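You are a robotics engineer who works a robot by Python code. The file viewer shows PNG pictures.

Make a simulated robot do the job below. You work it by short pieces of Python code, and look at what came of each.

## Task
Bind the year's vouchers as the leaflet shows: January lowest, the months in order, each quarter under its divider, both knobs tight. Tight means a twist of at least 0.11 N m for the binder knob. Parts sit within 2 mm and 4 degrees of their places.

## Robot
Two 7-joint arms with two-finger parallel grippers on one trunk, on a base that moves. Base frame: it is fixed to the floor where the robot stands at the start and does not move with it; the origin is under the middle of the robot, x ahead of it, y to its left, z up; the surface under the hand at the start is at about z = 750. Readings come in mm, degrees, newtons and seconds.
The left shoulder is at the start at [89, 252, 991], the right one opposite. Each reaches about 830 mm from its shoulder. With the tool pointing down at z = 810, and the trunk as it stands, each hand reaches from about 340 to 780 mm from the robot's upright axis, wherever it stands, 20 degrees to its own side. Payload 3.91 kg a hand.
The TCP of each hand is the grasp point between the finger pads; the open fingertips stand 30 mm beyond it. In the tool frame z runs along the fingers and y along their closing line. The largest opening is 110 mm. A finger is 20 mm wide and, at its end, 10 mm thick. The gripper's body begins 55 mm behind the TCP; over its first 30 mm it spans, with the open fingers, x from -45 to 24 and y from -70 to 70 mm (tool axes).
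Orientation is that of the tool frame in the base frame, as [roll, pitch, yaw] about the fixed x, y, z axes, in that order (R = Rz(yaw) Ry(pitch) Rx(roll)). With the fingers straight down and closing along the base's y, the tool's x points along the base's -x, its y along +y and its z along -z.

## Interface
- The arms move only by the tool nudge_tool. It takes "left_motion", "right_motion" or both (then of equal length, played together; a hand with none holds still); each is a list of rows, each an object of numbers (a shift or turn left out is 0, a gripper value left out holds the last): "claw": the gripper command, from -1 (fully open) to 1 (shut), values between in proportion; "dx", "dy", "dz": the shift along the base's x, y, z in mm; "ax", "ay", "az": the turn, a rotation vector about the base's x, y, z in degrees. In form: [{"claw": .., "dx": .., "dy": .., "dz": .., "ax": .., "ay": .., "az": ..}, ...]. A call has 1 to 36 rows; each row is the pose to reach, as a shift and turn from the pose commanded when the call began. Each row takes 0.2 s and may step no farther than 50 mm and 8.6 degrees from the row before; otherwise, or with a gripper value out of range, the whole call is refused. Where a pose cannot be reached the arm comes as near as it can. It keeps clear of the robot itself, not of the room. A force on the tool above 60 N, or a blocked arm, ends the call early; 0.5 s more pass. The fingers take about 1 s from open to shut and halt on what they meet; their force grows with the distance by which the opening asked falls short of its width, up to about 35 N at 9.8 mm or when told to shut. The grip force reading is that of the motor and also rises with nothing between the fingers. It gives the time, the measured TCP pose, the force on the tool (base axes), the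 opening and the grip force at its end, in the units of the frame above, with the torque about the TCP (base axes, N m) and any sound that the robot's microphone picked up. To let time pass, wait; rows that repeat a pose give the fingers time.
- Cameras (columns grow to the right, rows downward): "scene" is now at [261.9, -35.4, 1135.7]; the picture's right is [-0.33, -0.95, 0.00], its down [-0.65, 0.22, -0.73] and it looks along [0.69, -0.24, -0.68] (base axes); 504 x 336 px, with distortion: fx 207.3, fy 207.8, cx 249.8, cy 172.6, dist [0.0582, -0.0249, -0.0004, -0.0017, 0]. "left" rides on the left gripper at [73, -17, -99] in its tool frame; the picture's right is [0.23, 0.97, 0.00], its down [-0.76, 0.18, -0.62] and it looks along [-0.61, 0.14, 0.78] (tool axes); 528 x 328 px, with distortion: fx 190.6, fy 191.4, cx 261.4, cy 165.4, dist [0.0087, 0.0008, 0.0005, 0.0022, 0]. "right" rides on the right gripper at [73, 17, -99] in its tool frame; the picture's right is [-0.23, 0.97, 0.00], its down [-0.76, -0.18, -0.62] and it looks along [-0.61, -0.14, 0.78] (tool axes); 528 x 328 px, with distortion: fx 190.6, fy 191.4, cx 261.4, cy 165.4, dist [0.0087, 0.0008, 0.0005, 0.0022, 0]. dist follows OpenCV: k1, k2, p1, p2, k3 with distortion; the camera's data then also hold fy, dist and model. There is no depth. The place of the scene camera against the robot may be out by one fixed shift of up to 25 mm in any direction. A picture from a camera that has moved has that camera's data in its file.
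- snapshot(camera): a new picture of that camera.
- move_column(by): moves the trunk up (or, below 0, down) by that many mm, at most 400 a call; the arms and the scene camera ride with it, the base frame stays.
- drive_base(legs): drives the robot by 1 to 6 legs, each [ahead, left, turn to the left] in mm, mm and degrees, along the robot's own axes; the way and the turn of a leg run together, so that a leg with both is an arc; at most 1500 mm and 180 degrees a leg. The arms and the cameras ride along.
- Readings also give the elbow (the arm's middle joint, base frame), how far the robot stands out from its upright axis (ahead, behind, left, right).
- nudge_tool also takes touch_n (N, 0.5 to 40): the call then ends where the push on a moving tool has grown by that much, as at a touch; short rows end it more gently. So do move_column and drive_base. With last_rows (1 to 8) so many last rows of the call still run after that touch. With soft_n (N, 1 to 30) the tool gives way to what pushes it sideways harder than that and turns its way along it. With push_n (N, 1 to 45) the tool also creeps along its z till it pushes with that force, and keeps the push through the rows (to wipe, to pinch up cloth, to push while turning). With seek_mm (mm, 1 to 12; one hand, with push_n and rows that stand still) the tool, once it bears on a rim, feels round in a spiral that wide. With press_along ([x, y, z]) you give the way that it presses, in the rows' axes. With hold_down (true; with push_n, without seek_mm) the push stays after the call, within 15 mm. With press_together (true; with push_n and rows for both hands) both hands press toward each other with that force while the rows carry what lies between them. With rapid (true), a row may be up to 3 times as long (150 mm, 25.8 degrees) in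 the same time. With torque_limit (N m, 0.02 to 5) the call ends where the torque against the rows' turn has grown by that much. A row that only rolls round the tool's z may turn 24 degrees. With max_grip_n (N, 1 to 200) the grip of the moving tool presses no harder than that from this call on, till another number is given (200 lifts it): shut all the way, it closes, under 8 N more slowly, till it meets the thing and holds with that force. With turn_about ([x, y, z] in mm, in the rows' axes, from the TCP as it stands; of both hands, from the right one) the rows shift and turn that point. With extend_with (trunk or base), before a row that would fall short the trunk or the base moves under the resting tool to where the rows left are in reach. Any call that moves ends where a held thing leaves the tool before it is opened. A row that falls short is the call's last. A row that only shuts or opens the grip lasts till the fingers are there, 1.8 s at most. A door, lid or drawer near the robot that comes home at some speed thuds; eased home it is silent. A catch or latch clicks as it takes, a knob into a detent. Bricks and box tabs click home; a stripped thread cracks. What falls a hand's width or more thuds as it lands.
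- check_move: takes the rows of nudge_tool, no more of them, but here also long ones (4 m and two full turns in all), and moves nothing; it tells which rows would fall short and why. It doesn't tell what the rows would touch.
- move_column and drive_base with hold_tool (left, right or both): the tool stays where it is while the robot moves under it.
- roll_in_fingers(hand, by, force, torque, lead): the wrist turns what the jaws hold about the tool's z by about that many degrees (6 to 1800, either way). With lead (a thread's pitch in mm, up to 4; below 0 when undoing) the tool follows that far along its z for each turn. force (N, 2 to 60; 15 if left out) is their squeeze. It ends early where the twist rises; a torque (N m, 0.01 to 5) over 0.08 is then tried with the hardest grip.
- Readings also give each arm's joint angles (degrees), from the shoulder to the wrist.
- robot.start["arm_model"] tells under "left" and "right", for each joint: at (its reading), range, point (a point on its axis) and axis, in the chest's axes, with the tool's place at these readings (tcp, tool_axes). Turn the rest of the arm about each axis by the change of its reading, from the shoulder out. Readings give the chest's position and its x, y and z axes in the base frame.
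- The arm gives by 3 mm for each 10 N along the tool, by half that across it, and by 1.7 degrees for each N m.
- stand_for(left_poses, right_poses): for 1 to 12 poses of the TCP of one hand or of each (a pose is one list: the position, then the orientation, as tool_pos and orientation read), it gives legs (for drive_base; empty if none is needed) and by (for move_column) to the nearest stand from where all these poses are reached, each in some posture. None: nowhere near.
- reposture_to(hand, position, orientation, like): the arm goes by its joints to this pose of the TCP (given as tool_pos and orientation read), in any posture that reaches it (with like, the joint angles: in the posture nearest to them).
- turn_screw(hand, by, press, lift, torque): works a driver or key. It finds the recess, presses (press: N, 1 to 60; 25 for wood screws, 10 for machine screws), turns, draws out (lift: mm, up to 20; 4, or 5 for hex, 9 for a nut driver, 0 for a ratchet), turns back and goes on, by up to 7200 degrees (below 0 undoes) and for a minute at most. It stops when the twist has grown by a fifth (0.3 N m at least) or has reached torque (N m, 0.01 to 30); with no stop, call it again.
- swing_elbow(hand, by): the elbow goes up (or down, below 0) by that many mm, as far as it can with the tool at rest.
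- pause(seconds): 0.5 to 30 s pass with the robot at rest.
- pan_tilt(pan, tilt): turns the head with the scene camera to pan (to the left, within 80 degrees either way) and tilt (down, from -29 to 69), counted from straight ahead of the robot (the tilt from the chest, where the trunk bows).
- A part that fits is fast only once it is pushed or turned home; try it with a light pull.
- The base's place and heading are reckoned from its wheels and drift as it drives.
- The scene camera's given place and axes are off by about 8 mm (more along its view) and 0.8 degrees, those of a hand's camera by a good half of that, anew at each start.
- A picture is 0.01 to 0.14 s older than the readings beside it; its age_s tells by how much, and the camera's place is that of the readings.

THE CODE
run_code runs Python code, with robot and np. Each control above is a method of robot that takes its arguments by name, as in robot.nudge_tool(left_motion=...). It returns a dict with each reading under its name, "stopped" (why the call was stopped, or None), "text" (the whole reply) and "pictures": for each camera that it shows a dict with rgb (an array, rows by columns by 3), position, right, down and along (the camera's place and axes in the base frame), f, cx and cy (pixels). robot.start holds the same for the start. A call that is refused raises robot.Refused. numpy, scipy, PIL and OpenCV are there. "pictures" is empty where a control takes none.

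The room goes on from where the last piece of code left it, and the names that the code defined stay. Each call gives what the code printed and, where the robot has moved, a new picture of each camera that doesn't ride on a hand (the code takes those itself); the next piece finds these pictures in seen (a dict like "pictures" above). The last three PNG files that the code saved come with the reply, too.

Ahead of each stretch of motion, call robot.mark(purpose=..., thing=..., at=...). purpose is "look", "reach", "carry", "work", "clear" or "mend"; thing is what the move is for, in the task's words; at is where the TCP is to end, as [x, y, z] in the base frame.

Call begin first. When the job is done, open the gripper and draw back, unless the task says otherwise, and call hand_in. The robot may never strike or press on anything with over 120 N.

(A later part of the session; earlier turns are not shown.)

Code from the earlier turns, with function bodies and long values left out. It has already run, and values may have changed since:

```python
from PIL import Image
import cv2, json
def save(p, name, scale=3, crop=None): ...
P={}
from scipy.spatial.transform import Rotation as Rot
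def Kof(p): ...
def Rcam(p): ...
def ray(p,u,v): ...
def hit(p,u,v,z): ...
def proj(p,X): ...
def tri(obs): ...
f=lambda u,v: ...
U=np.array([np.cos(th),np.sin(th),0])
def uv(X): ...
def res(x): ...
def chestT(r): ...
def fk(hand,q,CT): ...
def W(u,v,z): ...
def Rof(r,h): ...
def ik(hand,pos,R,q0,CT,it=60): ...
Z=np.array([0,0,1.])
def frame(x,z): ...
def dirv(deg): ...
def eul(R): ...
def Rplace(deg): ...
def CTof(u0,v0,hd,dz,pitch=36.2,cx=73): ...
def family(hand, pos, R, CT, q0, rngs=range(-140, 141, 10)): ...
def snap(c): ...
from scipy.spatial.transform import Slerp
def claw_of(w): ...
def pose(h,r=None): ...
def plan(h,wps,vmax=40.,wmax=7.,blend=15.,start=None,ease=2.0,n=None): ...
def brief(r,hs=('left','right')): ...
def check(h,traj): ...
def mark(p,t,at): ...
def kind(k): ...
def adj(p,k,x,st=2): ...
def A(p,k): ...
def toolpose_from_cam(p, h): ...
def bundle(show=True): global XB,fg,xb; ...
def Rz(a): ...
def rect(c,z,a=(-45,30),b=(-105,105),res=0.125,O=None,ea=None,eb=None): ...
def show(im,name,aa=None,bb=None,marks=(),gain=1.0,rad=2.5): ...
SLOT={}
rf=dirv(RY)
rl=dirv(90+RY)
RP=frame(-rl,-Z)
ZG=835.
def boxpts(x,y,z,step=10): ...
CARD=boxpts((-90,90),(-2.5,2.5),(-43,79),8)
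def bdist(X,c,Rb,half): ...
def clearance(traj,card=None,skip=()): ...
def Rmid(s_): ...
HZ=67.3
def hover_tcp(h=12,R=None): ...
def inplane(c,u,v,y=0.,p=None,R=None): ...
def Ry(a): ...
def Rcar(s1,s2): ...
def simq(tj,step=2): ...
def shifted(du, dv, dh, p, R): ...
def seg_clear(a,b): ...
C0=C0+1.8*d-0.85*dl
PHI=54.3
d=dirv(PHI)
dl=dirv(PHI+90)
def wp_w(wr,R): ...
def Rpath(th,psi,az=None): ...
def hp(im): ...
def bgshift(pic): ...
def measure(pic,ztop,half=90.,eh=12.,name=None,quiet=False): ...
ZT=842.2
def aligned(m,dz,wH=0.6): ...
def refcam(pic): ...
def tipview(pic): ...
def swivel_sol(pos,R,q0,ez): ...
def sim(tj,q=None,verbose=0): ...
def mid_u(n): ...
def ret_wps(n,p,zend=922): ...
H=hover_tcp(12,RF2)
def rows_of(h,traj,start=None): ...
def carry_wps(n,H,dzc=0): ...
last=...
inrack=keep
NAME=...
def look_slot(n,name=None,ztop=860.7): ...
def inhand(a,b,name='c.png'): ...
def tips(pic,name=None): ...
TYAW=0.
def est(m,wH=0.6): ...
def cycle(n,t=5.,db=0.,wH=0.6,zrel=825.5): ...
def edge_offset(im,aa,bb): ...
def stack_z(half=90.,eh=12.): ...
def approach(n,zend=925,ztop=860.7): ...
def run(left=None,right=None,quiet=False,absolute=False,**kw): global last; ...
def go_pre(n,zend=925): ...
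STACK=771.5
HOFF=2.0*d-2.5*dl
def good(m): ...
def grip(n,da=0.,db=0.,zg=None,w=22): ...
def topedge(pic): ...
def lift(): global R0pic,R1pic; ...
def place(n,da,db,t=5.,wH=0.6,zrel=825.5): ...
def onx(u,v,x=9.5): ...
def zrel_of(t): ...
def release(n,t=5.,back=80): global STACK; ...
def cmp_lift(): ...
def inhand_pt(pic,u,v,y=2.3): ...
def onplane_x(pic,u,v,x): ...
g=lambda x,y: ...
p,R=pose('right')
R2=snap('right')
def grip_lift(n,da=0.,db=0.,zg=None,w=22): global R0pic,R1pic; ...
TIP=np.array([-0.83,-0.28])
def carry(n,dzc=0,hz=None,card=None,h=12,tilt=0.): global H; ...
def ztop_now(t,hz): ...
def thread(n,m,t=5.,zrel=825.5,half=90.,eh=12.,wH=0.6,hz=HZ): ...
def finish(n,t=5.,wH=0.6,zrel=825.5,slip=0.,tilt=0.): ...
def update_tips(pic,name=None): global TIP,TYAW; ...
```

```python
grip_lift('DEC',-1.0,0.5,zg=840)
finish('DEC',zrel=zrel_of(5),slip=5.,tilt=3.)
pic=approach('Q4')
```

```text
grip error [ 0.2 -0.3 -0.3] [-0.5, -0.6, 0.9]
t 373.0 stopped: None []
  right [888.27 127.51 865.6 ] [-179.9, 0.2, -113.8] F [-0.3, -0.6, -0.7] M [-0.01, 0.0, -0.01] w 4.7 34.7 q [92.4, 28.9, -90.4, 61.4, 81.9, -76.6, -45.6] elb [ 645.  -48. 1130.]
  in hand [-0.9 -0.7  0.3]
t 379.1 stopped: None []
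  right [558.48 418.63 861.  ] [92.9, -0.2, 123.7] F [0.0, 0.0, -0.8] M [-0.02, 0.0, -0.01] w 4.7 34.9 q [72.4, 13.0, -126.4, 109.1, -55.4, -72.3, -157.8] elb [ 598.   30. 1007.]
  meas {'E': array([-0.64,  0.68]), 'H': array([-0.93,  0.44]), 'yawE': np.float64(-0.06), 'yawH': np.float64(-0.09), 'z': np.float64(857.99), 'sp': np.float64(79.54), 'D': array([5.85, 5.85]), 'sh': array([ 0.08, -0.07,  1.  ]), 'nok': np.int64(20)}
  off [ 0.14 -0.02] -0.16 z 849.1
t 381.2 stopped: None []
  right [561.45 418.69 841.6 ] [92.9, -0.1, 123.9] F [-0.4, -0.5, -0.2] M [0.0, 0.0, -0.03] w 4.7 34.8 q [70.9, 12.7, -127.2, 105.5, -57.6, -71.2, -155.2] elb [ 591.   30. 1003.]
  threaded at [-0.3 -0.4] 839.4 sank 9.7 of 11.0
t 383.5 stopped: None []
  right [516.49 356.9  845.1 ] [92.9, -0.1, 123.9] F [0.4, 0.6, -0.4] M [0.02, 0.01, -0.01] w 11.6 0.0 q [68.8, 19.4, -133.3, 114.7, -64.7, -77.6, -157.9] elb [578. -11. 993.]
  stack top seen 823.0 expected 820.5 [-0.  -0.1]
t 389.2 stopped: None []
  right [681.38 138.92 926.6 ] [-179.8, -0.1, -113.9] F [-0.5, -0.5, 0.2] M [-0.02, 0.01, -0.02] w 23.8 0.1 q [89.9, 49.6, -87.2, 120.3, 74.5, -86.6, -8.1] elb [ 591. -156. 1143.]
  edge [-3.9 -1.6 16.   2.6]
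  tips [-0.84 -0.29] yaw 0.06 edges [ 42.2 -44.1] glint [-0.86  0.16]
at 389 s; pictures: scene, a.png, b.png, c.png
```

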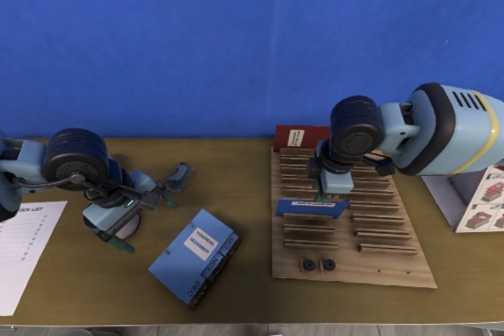

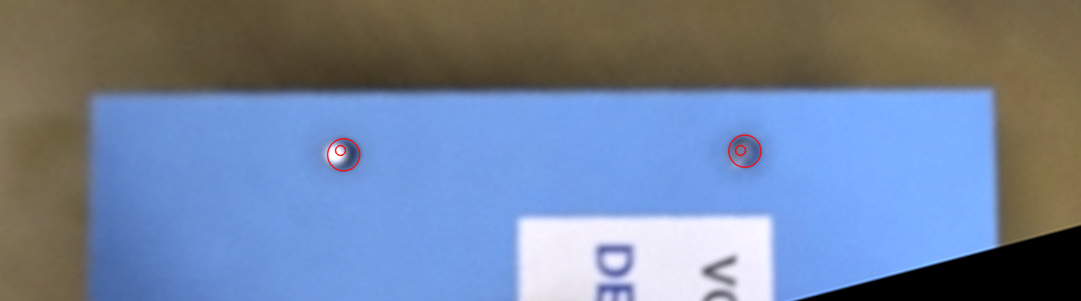

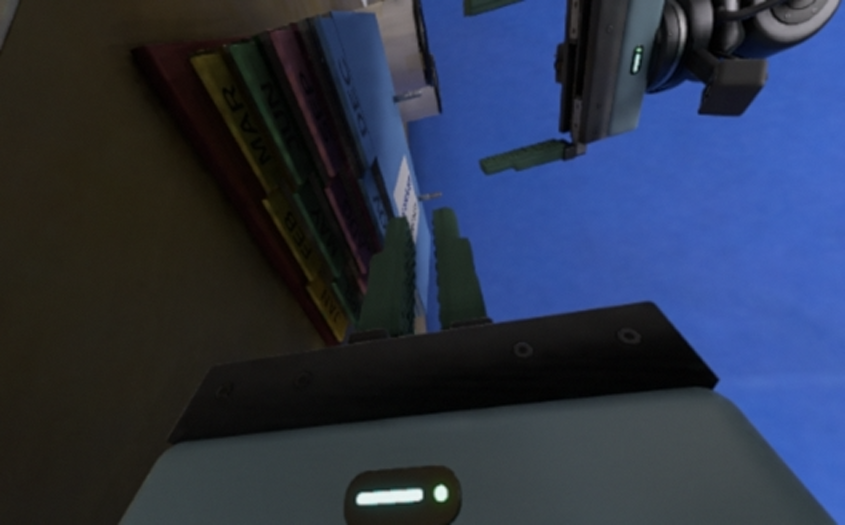

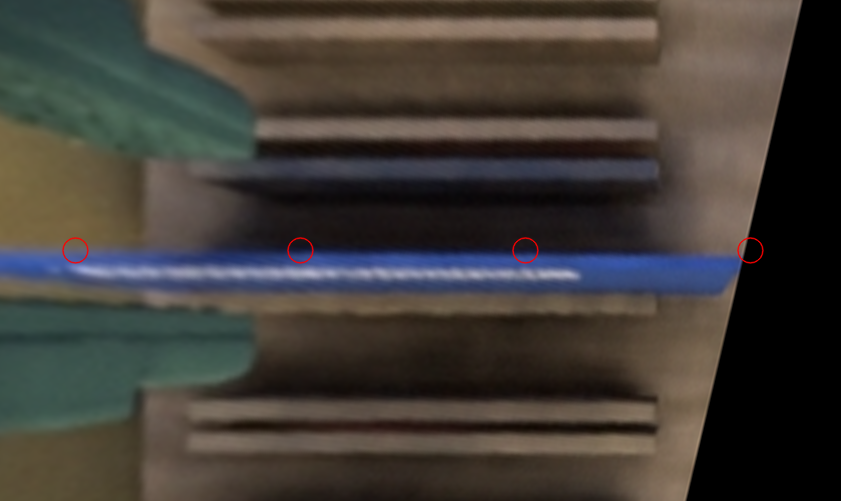

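```python
grip_lift('Q4',-1.4,1.0,zg=850)
finish('Q4',2.,0.4,zrel=zrel_of(2),slip=15.,tilt=7.)
save(snap('left'),'c.png',2)
```

```text
grip error [-0.4 -0.8 -0.1] [-0.6, -0.6, -0.6]
t 393.3 stopped: None []
  right [677.87 139.73 875.9 ] [-179.8, -0.1, -113.9] F [-0.1, -0.4, -0.4] M [-0.04, 0.01, -0.01] w 1.5 34.7 q [85.6, 48.4, -90.5, 117.1, 68.9, -81.8, -8.6] elb [ 590. -150. 1122.]
  in hand [6.8 5.4 0.7]
Traceback (most recent call last):
  File "code76", line 2, in <module>
    grip_lift('Q4',-1.4,1.0,zg=850)
    ~~~~~~~~~^^^^^^^^^^^^^^^^^^^^^^
  File "code73", line 13, in grip_lift
    assert last['stopped'] is None,'caught in slot'; assert last['right_grasp_force']>30,'grip slack'; assert e.max()<3,'slipped?'
                                                                                                              ^^^^^^^^^
AssertionError: slipped?
at 393 s; pictures: scene, a.png
```

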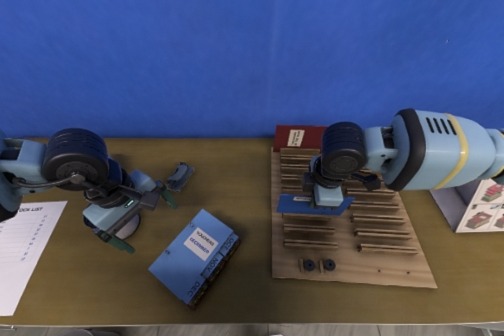

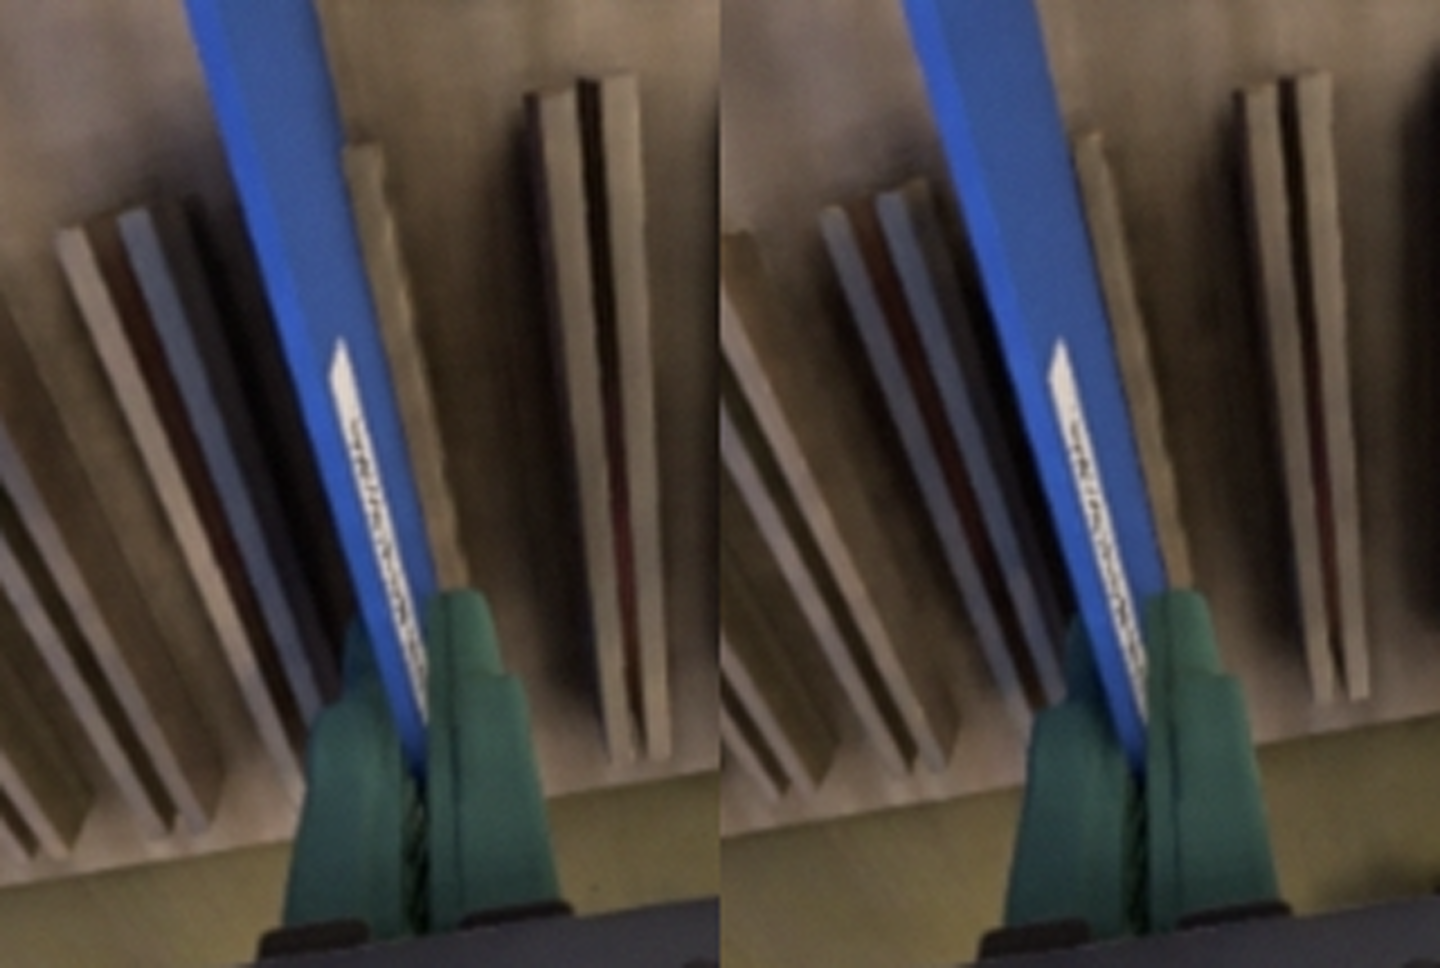

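```python
finish('Q4',2.,0.4,zrel=zrel_of(2),slip=15.,tilt=7.)
save(snap('left'),'c.png',2)
```

```text
t 399.3 stopped: None []
  right [554.41 411.   867.2 ] [96.9, 0.1, 123.6] F [0.1, 0.2, -0.2] M [0.0, -0.01, -0.01] w 1.5 35.2 q [74.9, 13.7, -127.4, 113.9, -49.7, -73.4, -160.8] elb [ 609.   29. 1020.]
  meas {'E': array([-0.95,  0.1 ]), 'H': array([-0.99,  0.06]), 'yawE': np.float64(-0.2), 'yawH': np.float64(-0.24), 'z': np.float64(856.8), 'sp': np.float64(79.81), 'D': array([5.88, 5.83]), 'sh': array([ 0.01, -0.02,  1.  ]), 'nok': np.int64(20)}
  off [ 0.91 -0.85] 0.13 z 846.6
  off [0.3  0.62] 0.16 z 846.1
t 402.0 stopped: None []
  right [553.07 410.6  846.5 ] [96.9, 0.0, 123.7] F [-0.3, -0.3, -0.8] M [-0.02, 0.03, -0.03] w 1.5 34.7 q [73.5, 12.7, -129.0, 110.0, -51.7, -73.2, -158.0] elb [ 600.   34. 1012.]
  threaded at [-0.9 -0.5] 835.7 sank 10.4 of 10.1
t 404.5 stopped: None []
  right [514.57 358.   845.6 ] [96.9, 0.0, 123.7] F [0.0, -0.7, -0.1] M [-0.01, -0.04, -0.03] w 9.1 0.0 q [70.8, 18.6, -133.9, 117.5, -58.7, -78.1, -160.3] elb [ 591.   -5. 1003.]
  stack top seen 825.2 expected 822.5 [-0.4 -0.2]
at 405 s; pictures: scene, a.png, b.png, c.png
```

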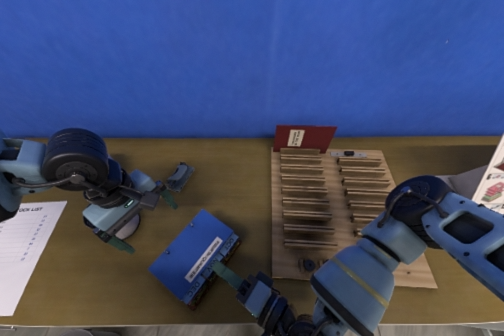

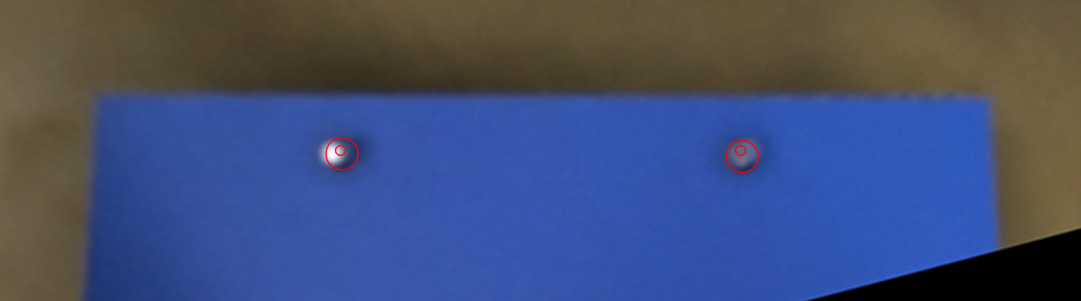

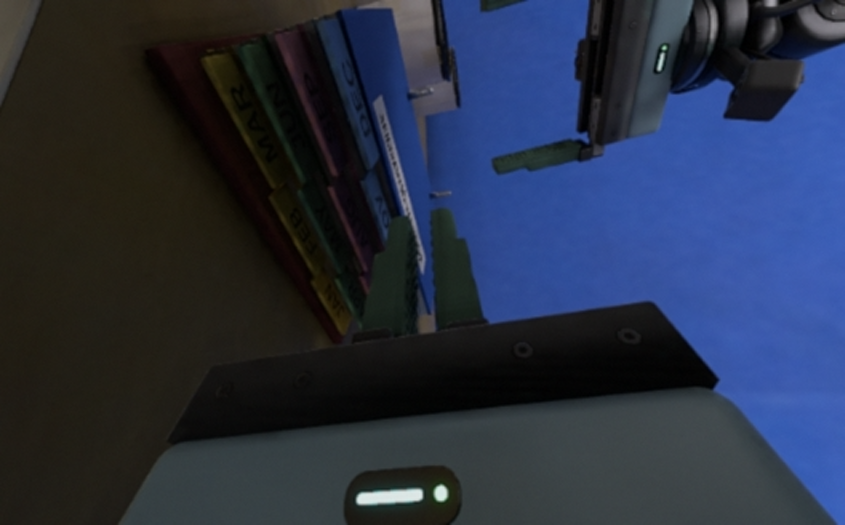

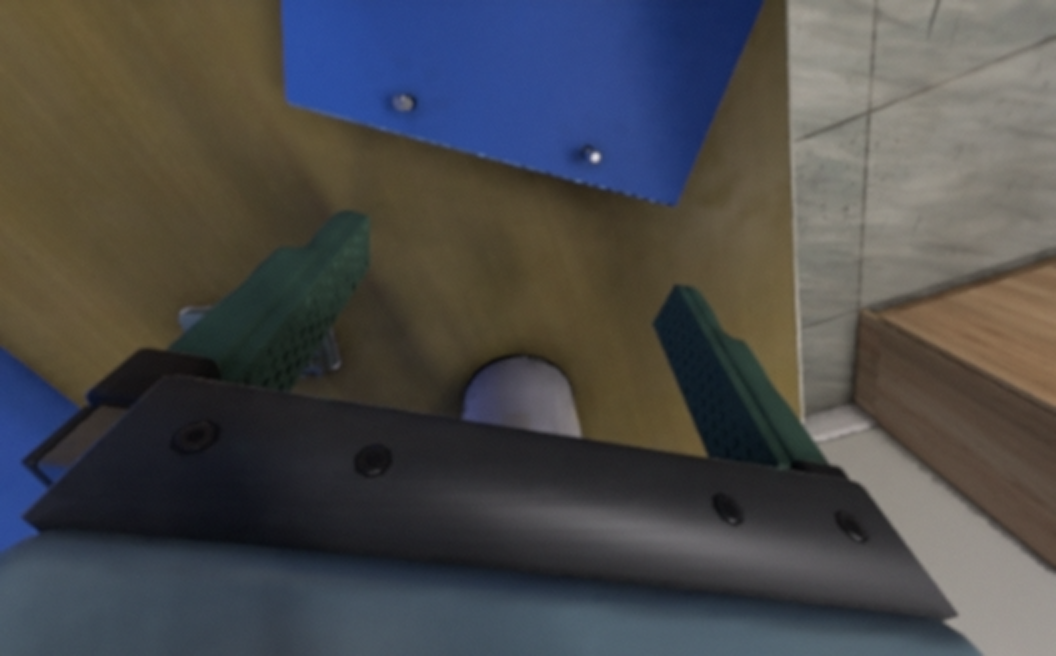

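```python
c=A(P['right3'],'r'); g=lambda x,y:f(x,y)
print([onx(*f(*q_),24) for q_ in [(1345,717),(315,827),(1225,567),(400,686)]])
c=A(P['barB'],'r'); print('wall',uv(hit(c,(285+.5)/2.5-.5,0,750)),uv(hit(c,(530+.5)/2.5-.5,(430+.5)/2.5-.5,750)))
SLOT['COVER']=SLOT['COVER']-1.0*rf
pic=approach('COVER',945,884.); P['barC']=pic; save(pic,'b.png',2.5)
```

```text
[array([ 24. ,  51.5, -74.1]), array([ 24. , -50.4, -73.3]), array([ 24. ,  52.2, -56.5]), array([ 24. , -50.4, -55.6])]
wall [1007.37 -202.88  750.  ] [1010.89   47.47  750.  ]
t 410.3 stopped: None []
  right [931.44 124.16 945.2 ] [179.9, -0.1, -114.0] F [-0.1, -0.1, 0.2] M [-0.02, 0.0, 0.0] w 24.1 0.0 q [101.3, 23.7, -92.6, 48.8, 89.1, -82.4, -53.7] elb [ 660.  -18. 1174.]
  edge [-3.8 -2.7  7.   3. ]
  tips [-0.7  -0.28] yaw -0.08 edges [ 42.2 -44.2] glint [-0.63  0.17]
at 410 s; pictures: scene, c.png, b.png
```

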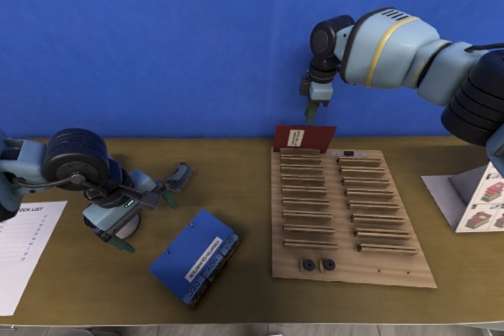

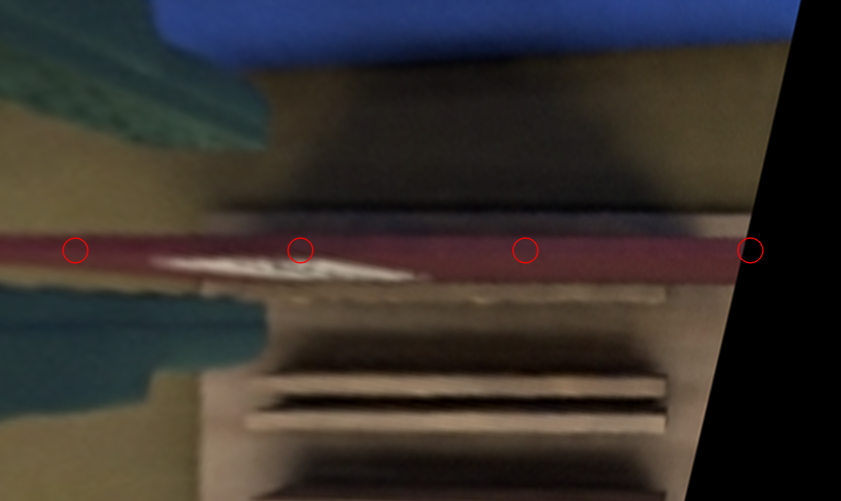

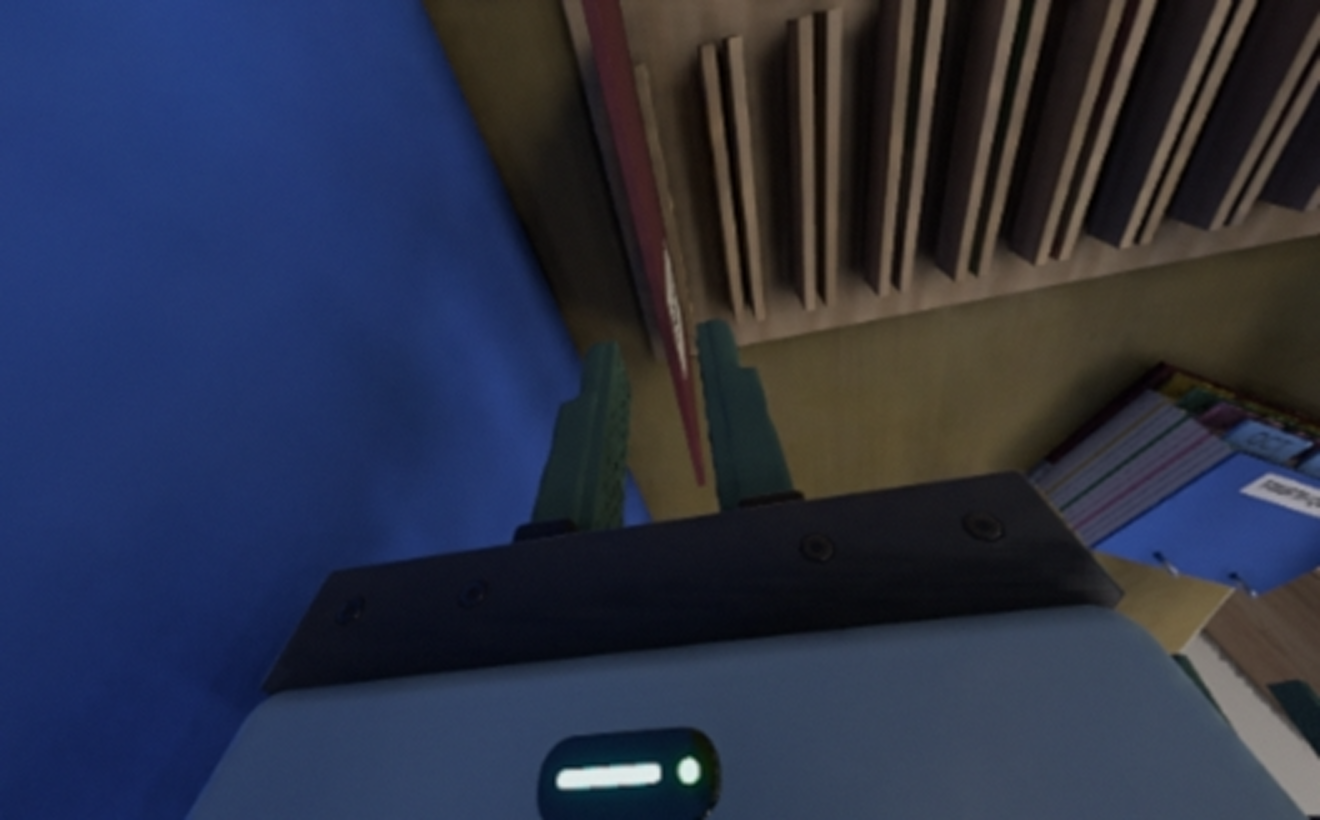

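```python
def topedge(pic):
    return np.zeros(3)
grip_lift('COVER',0.7,0.5,zg=868)
```

```text
grip error [-0.5 -0.6  0.6] [-0.9, 0.7, -1.0]
t 414.5 stopped: None []
  right [931.16 124.91 894.4 ] [-180.0, -0.2, -114.0] F [0.5, 0.0, -0.2] M [-0.01, -0.02, -0.03] w 3.2 34.6 q [97.7, 21.4, -95.0, 44.2, 89.5, -77.4, -55.6] elb [ 659.   -4. 1152.]
  in hand [0. 0. 0.]
at 415 s; pictures: scene, a.png
```

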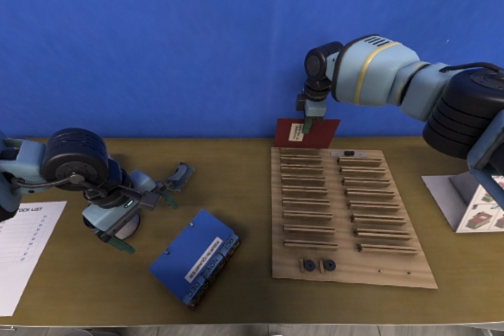

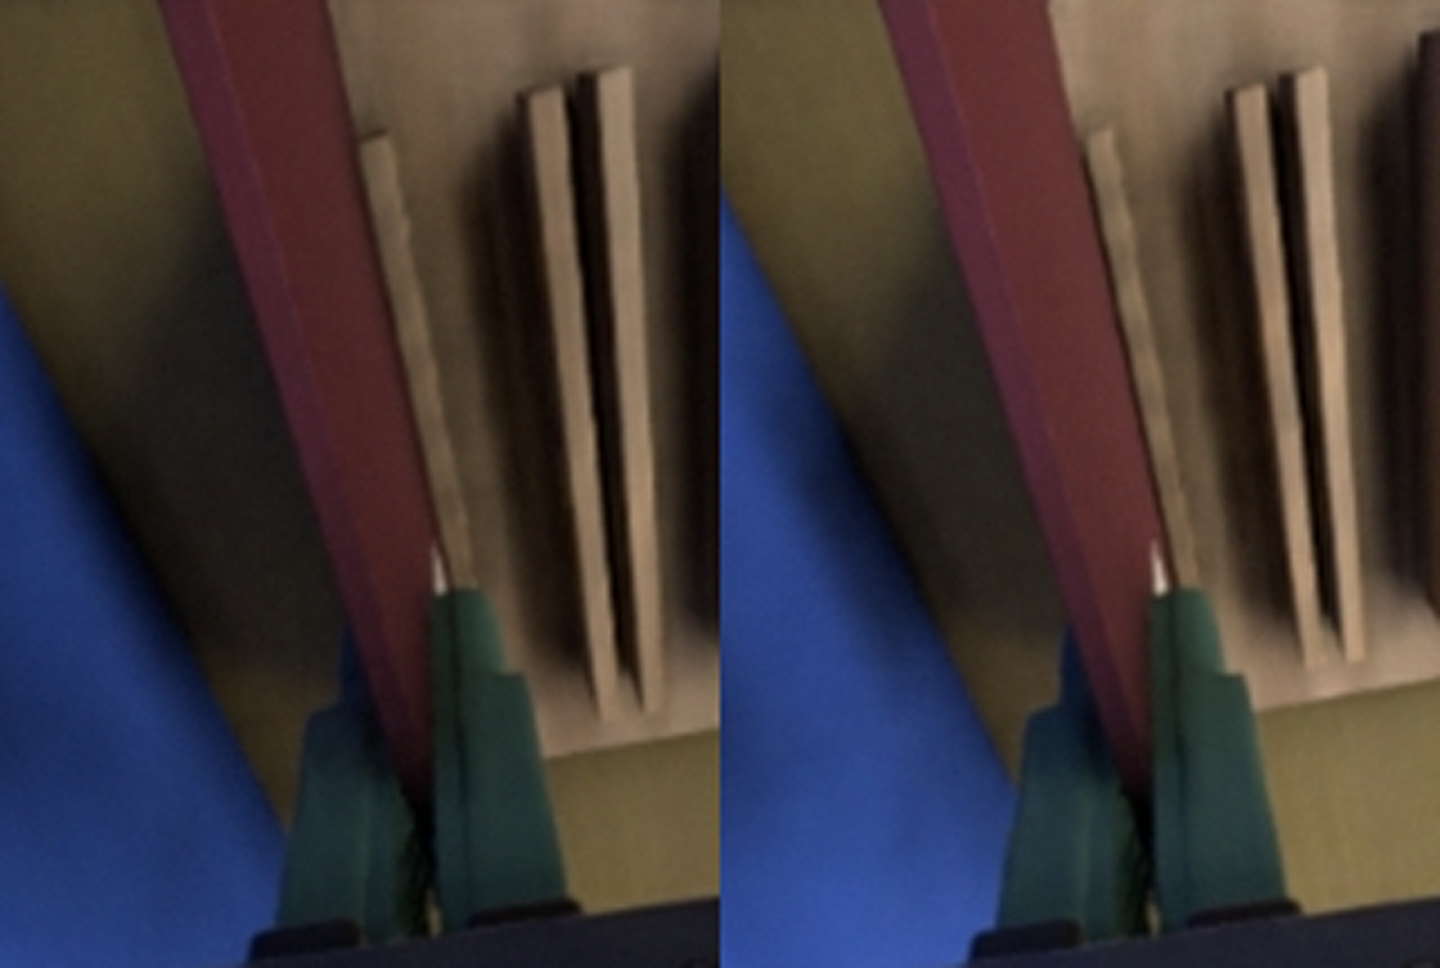

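```python
CARDC=boxpts((-95,95),(-2,2),(-17,112),8); hzc=96.; tilt=7.
Rf=Rpath(90-tilt,PHI+90); H=np.r_[C0[:2]+TIP[0]*d[:2]+TIP[1]*dl[:2],843+2.5+13]-hzc*Rf[:,2]+HOFF
inrack.discard('COVER'); p,R=pose('right')
wps=[(p+35*Z-4*U,R,None),(W(780,180,965),Rpath(14,-35,50),None),(W(650,265,955),Rpath(42,42,60),None),(W(565,310,920),Rpath(66,100,60),None),(H+14*Z-26*d,Rpath(88-tilt,PHI+87),None),(H,Rf,None,0.5)]
tj=plan('right',wps,vmax=55,wmax=11.5,blend=22); ck=check('right',tj); cl_=clearance(tj,CARDC); print(len(tj),cl_,ck,sim(tj))
assert ck.startswith('every') and cl_[0][1][0]>7 and all(v[0]>20 for k,v in cl_ if k[0]=='L')
run(right=tj,rapid=True,absolute=True)
pic=snap('left'); m=measure(pic,ztop_now(3.5,hzc),95.,16.,name='a.png'); save(pic,'b.png',2); print(ztop_now(3.5,hzc))
```

```text
27 [('wall', (10.5, 0)), ('posts', (13.4, 26)), ('Lfing', (30.2, 25)), ('Lbody', (42.6, 18)), ('Lcam', (44.4, 18)), ('table', (999.0, 0))] every row is in reach (array([  76.54,   13.67, -130.31,  116.31,  -49.76,  -76.41, -160.13]), 14, np.float64(0.1), 1000000000)
t 420.2 stopped: None []
  right [546.78 399.78 871.4 ] [97.0, -0.1, 123.3] F [-1.3, -0.4, -0.8] M [-0.02, 0.0, 0.0] w 3.2 35.0 q [76.2, 13.9, -129.8, 116.5, -49.7, -76.3, -160.6] elb [ 609.   23. 1022.]
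  meas {'E': array([ 0.06, -1.25]), 'H': array([ 0.3 , -1.32]), 'yawE': np.float64(-0.41), 'yawH': np.float64(-0.42), 'z': np.float64(857.55), 'sp': np.float64(80.44), 'D': array([6.14, 5.91]), 'sh': array([ 0.19, -0.06,  1.  ]), 'nok': np.int64(20)}
859.4505608523933
at 420 s; pictures: scene, a.png, b.png
```

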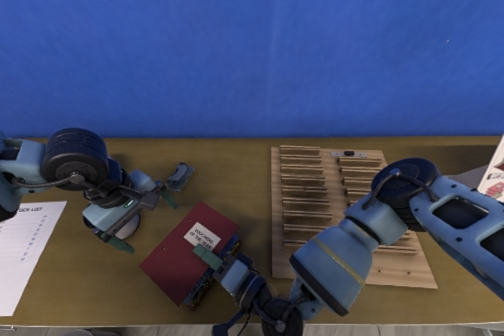

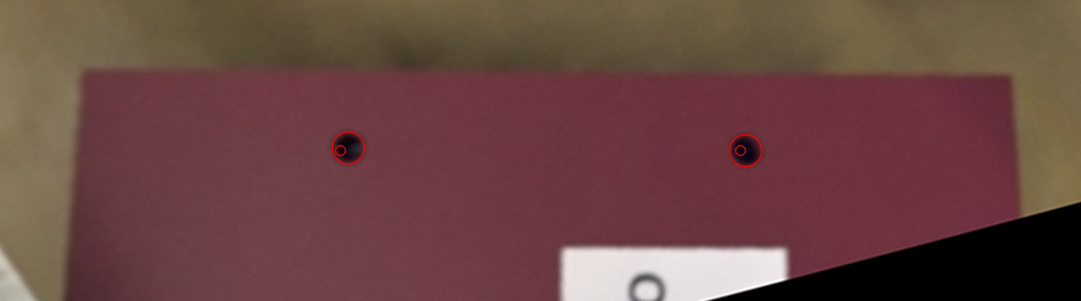

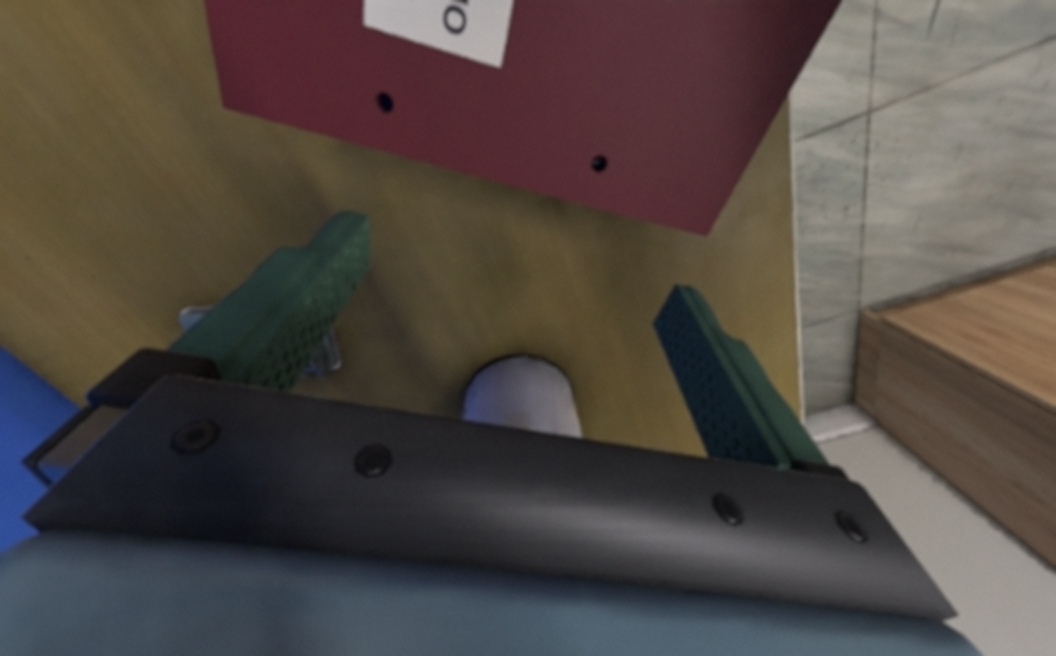

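```python
print(hzc,TIP,STACK,ZT)
pic=snap('left'); save(pic,'b.png',2)
for half,eh in [(95,16),(94.3,15.6),(94.3,16),(94.5,15.5)]:
    m=measure(pic,ztop_now(3.5,hzc),half,eh,name='a.png'); print(half,eh,good(m),ztop_now(3.5,hzc))
```

```text
96.0 [-0.7  -0.28] 822.5 842.2
  meas {'E': array([ 0.08, -1.22]), 'H': array([ 0.32, -1.33]), 'yawE': np.float64(-0.41), 'yawH': np.float64(-0.41), 'z': np.float64(857.53), 'sp': np.float64(80.46), 'D': array([6.15, 5.95]), 'sh': array([ 0.2 , -0.1 ,  0.99]), 'nok': np.int64(20)}
95 16 True 859.4505608523933
  meas {'E': array([ 0.32, -1.2 ]), 'H': array([ 0.28, -1.31]), 'yawE': np.float64(-0.41), 'yawH': np.float64(-0.41), 'z': np.float64(858.7), 'sp': np.float64(79.87), 'D': array([6.11, 5.9 ]), 'sh': array([ 0.2 , -0.1 ,  0.99]), 'nok': np.int64(20)}
94.3 15.6 True 859.4505608523933
  meas {'E': array([-0.08, -1.2 ]), 'H': array([ 0.28, -1.31]), 'yawE': np.float64(-0.41), 'yawH': np.float64(-0.41), 'z': np.float64(858.7), 'sp': np.float64(79.87), 'D': array([6.11, 5.9 ]), 'sh': array([ 0.2 , -0.1 ,  0.99]), 'nok': np.int64(20)}
94.3 16 False 859.4505608523933
  meas {'E': array([ 0.46, -1.2 ]), 'H': array([ 0.29, -1.32]), 'yawE': np.float64(-0.41), 'yawH': np.float64(-0.41), 'z': np.float64(858.37), 'sp': np.float64(80.04), 'D': array([6.12, 5.91]), 'sh': array([ 0.2 , -0.1 ,  0.99]), 'nok': np.int64(20)}
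94.5 15.5 True 859.4505608523933
at 420 s; pictures: b.png, a.png
```

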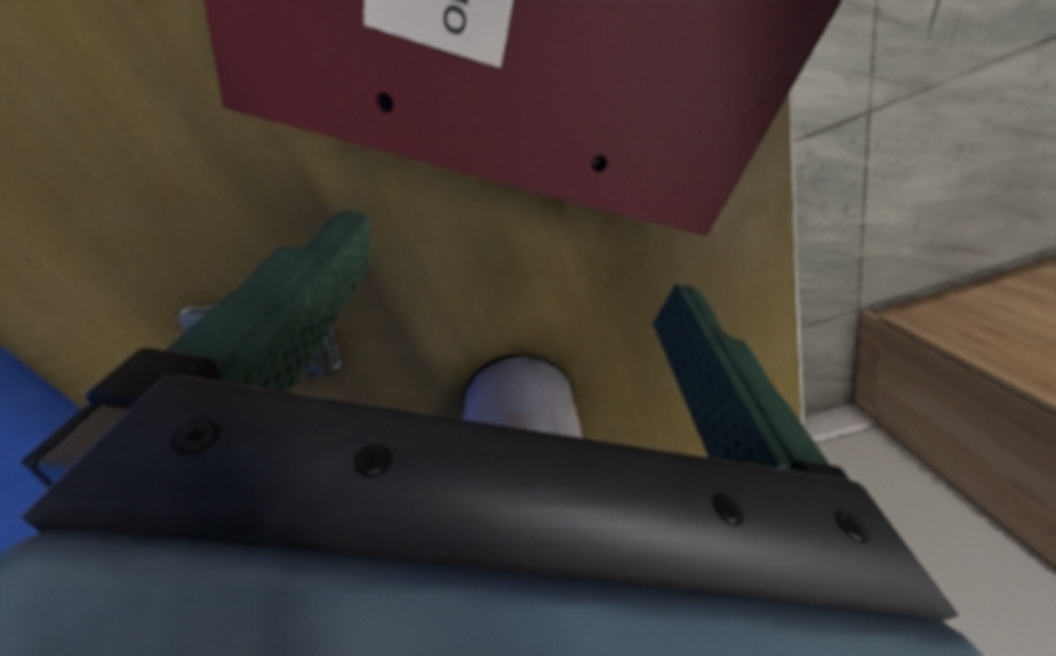

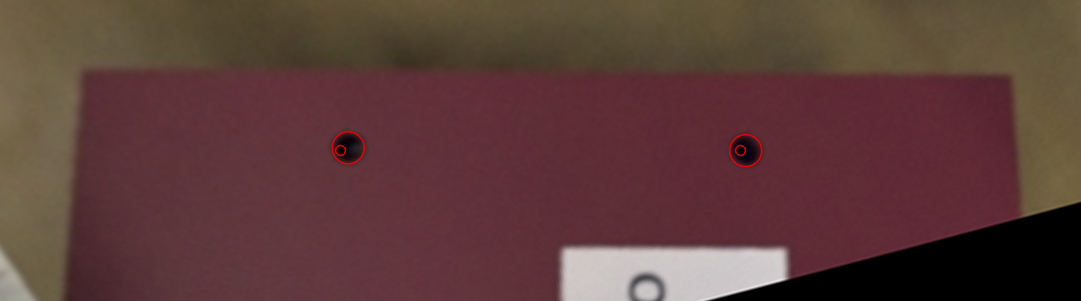

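```python
half,eh=94.3,15.4
m=measure(pic,ztop_now(3.5,hzc),half,eh); print(good(m), zrel_of(3.5))
ok=thread('COVER',m,3.5,zrel_of(3.5),half,eh,0.8,hz=hzc); print(ok, last['stopped']); print(last['text'][:900])
pic=snap('left'); save(pic,'b.png',2)
```

```text
meas {'E': array([ 0.52, -1.2 ]), 'H': array([ 0.28, -1.31]), 'yawE': np.float64(-0.41), 'yawH': np.float64(-0.41), 'z': np.float64(858.7), 'sp': np.float64(79.87), 'D': array([6.11, 5.9 ]), 'sh': array([ 0.2 , -0.1 ,  0.99]), 'nok': np.int64(20)}
True 848.25
  off [-0.12  0.91] 0.18 z 847.1
  off [-0.33  0.57] 0.18 z 846.7
t 422.8 stopped: None []
  right [546.01 399.28 847.5 ] [97.2, -0.2, 123.5] F [0.1, -0.1, -1.2] M [-0.01, -0.02, 0.08] w 3.2 35.2 q [74.5, 12.9, -131.5, 112.1, -51.7, -75.8, -157.4] elb [ 604.   30. 1015.]
  threaded at [-0.7 -0.8] 836.3 sank 10.4 of 12.1
True None
time: 422.8
left_tool_pos: [756.7, 274.7, 915.0]
left_orientation: [180.0, -10.4, -145.6]
left_contact_force: [0.9, -0.2, -1.0]
left_moment: [0.02, 0.01, 0.03]
left_grip_width: 108.6
left_grasp_force: 0.1
left_joint angles: [106.1, 47.6, -108.8, 118.2, -90.9, 68.3, -63.6]
left_elbow: [732.5, 583.5, 1197.4]
right_tool_pos: [651.9, 180.5, 847.5]
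right_orientation: [97.2, -0.2, 123.5]
right_contact_force: [0.1, -0.1, -1.2]
right_moment: [-0.01, -0.02, 0.08]
right_grip_width: 3.2
right_grasp_force: 35.2
right_joint angles: [74.5, 12.9, -131.5, 112.1, -51.7, -75.8, -157.4]
right_elbow: [575.3, -185.3, 1015.3]
right joints allow a turn about the tool's z of: [360.0, -20.0]
trunk travel left (down, up): [-467.0, 47.0]
robot x, y, heading: [347.1, 184.1, -12.9]
stands out: [452.0, 280.0, 551.0, 373.0]
chest position: [365.8, 176.2, 1218.6]
chest axes: [[0.9291, -0.2133, -0.3023], [0.2238, 0.9746
at 423 s; pictures: scene, a.png, b.png
```

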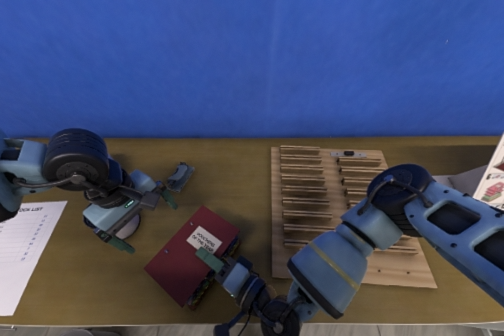

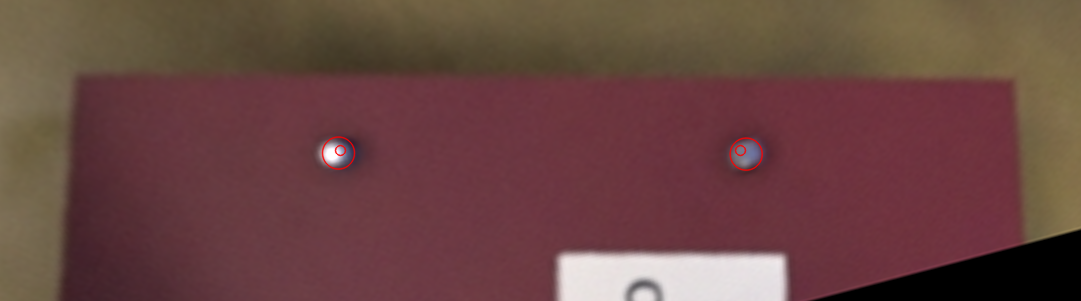

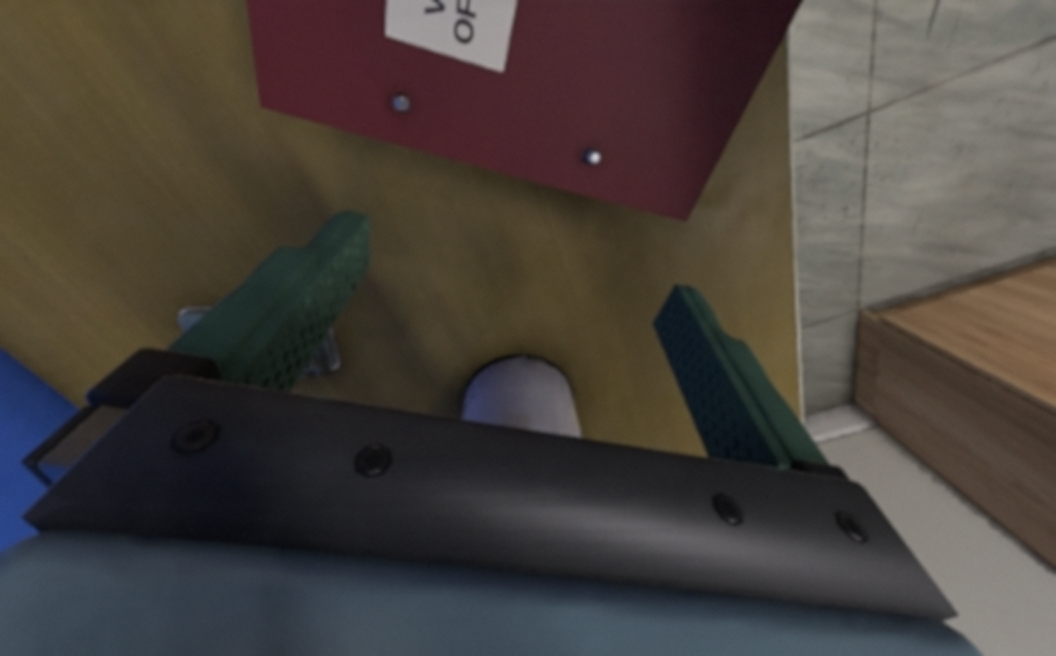

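```python
release('COVER',3.5,back=60)
pic=snap('left'); save(pic,'b.png',2); stack_z(half,eh)
pr=snap('right'); save(pr,'c.png',2)
save(P['barB'],'a.png',2)
```

```text
t 424.9 stopped: None []
  right [509.97 349.53 848.8 ] [97.2, 0.0, 123.4] F [-0.7, -0.2, 0.3] M [-0.02, 0.04, 0.01] w 10.3 0.0 q [72.0, 18.3, -136.2, 119.0, -58.5, -80.5, -159.9] elb [ 591.   -2. 1007.]
  stack top seen 830.0 expected 826.0 [-1.  -0.6]
at 425 s; pictures: scene, b.png, c.png, a.png
```

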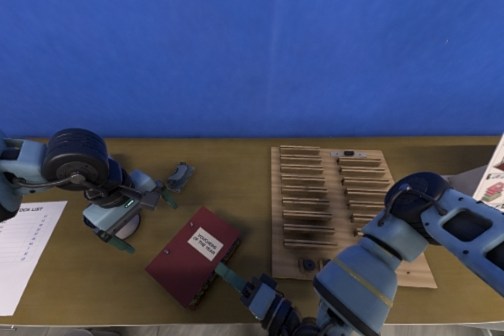

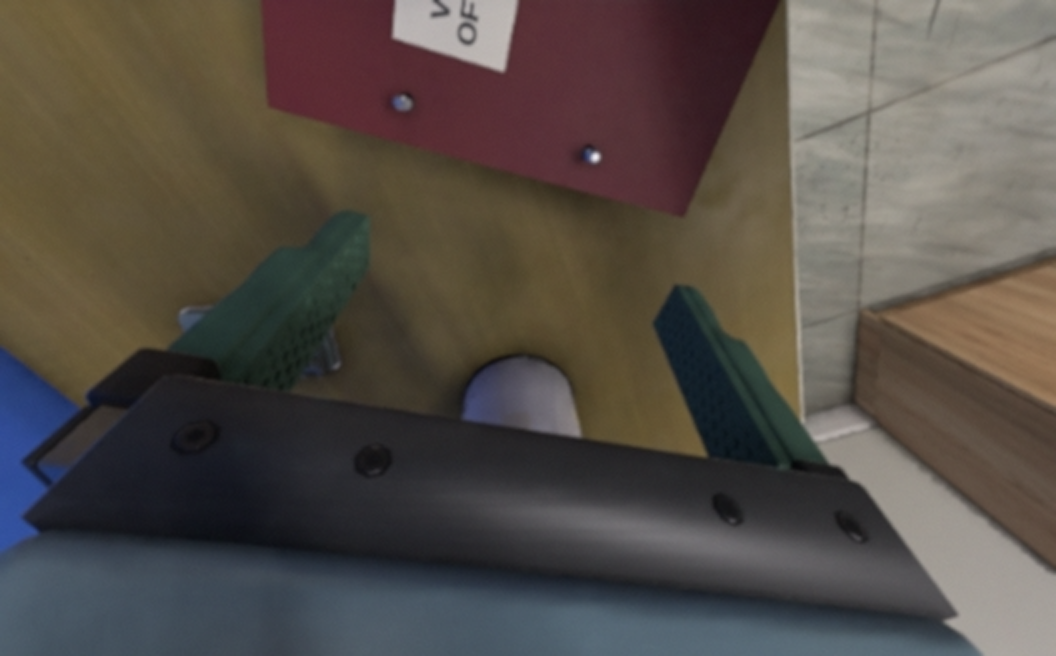

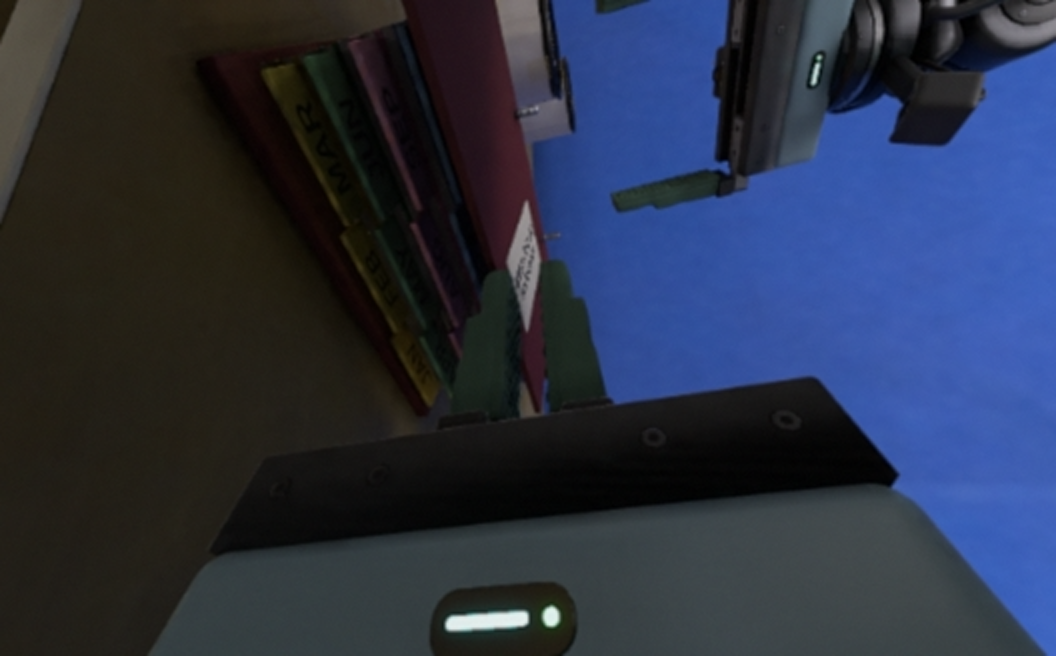

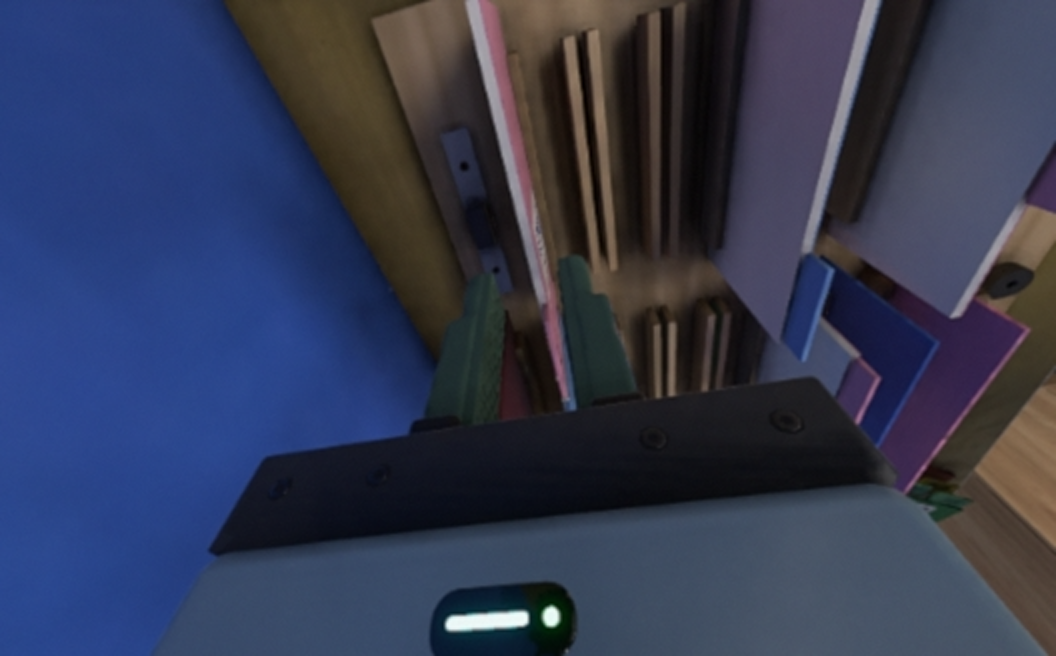

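```python
from PIL import Image
im=np.mean([snap('right')['rgb'].astype(float) for _ in range(4)],0)
g=(np.clip(im/255*2.2,0,1)**0.7*255).astype(np.uint8)
Image.fromarray(g[0:220,80:320]).resize((240*5,220*5),Image.LANCZOS).save('a.png')
s=seen['scene']['rgb']; Image.fromarray(s[195:320,130:270]).resize((140*7,125*7),Image.LANCZOS).save('b.png')
```

```text
at 425 s; pictures: a.png, b.png
```

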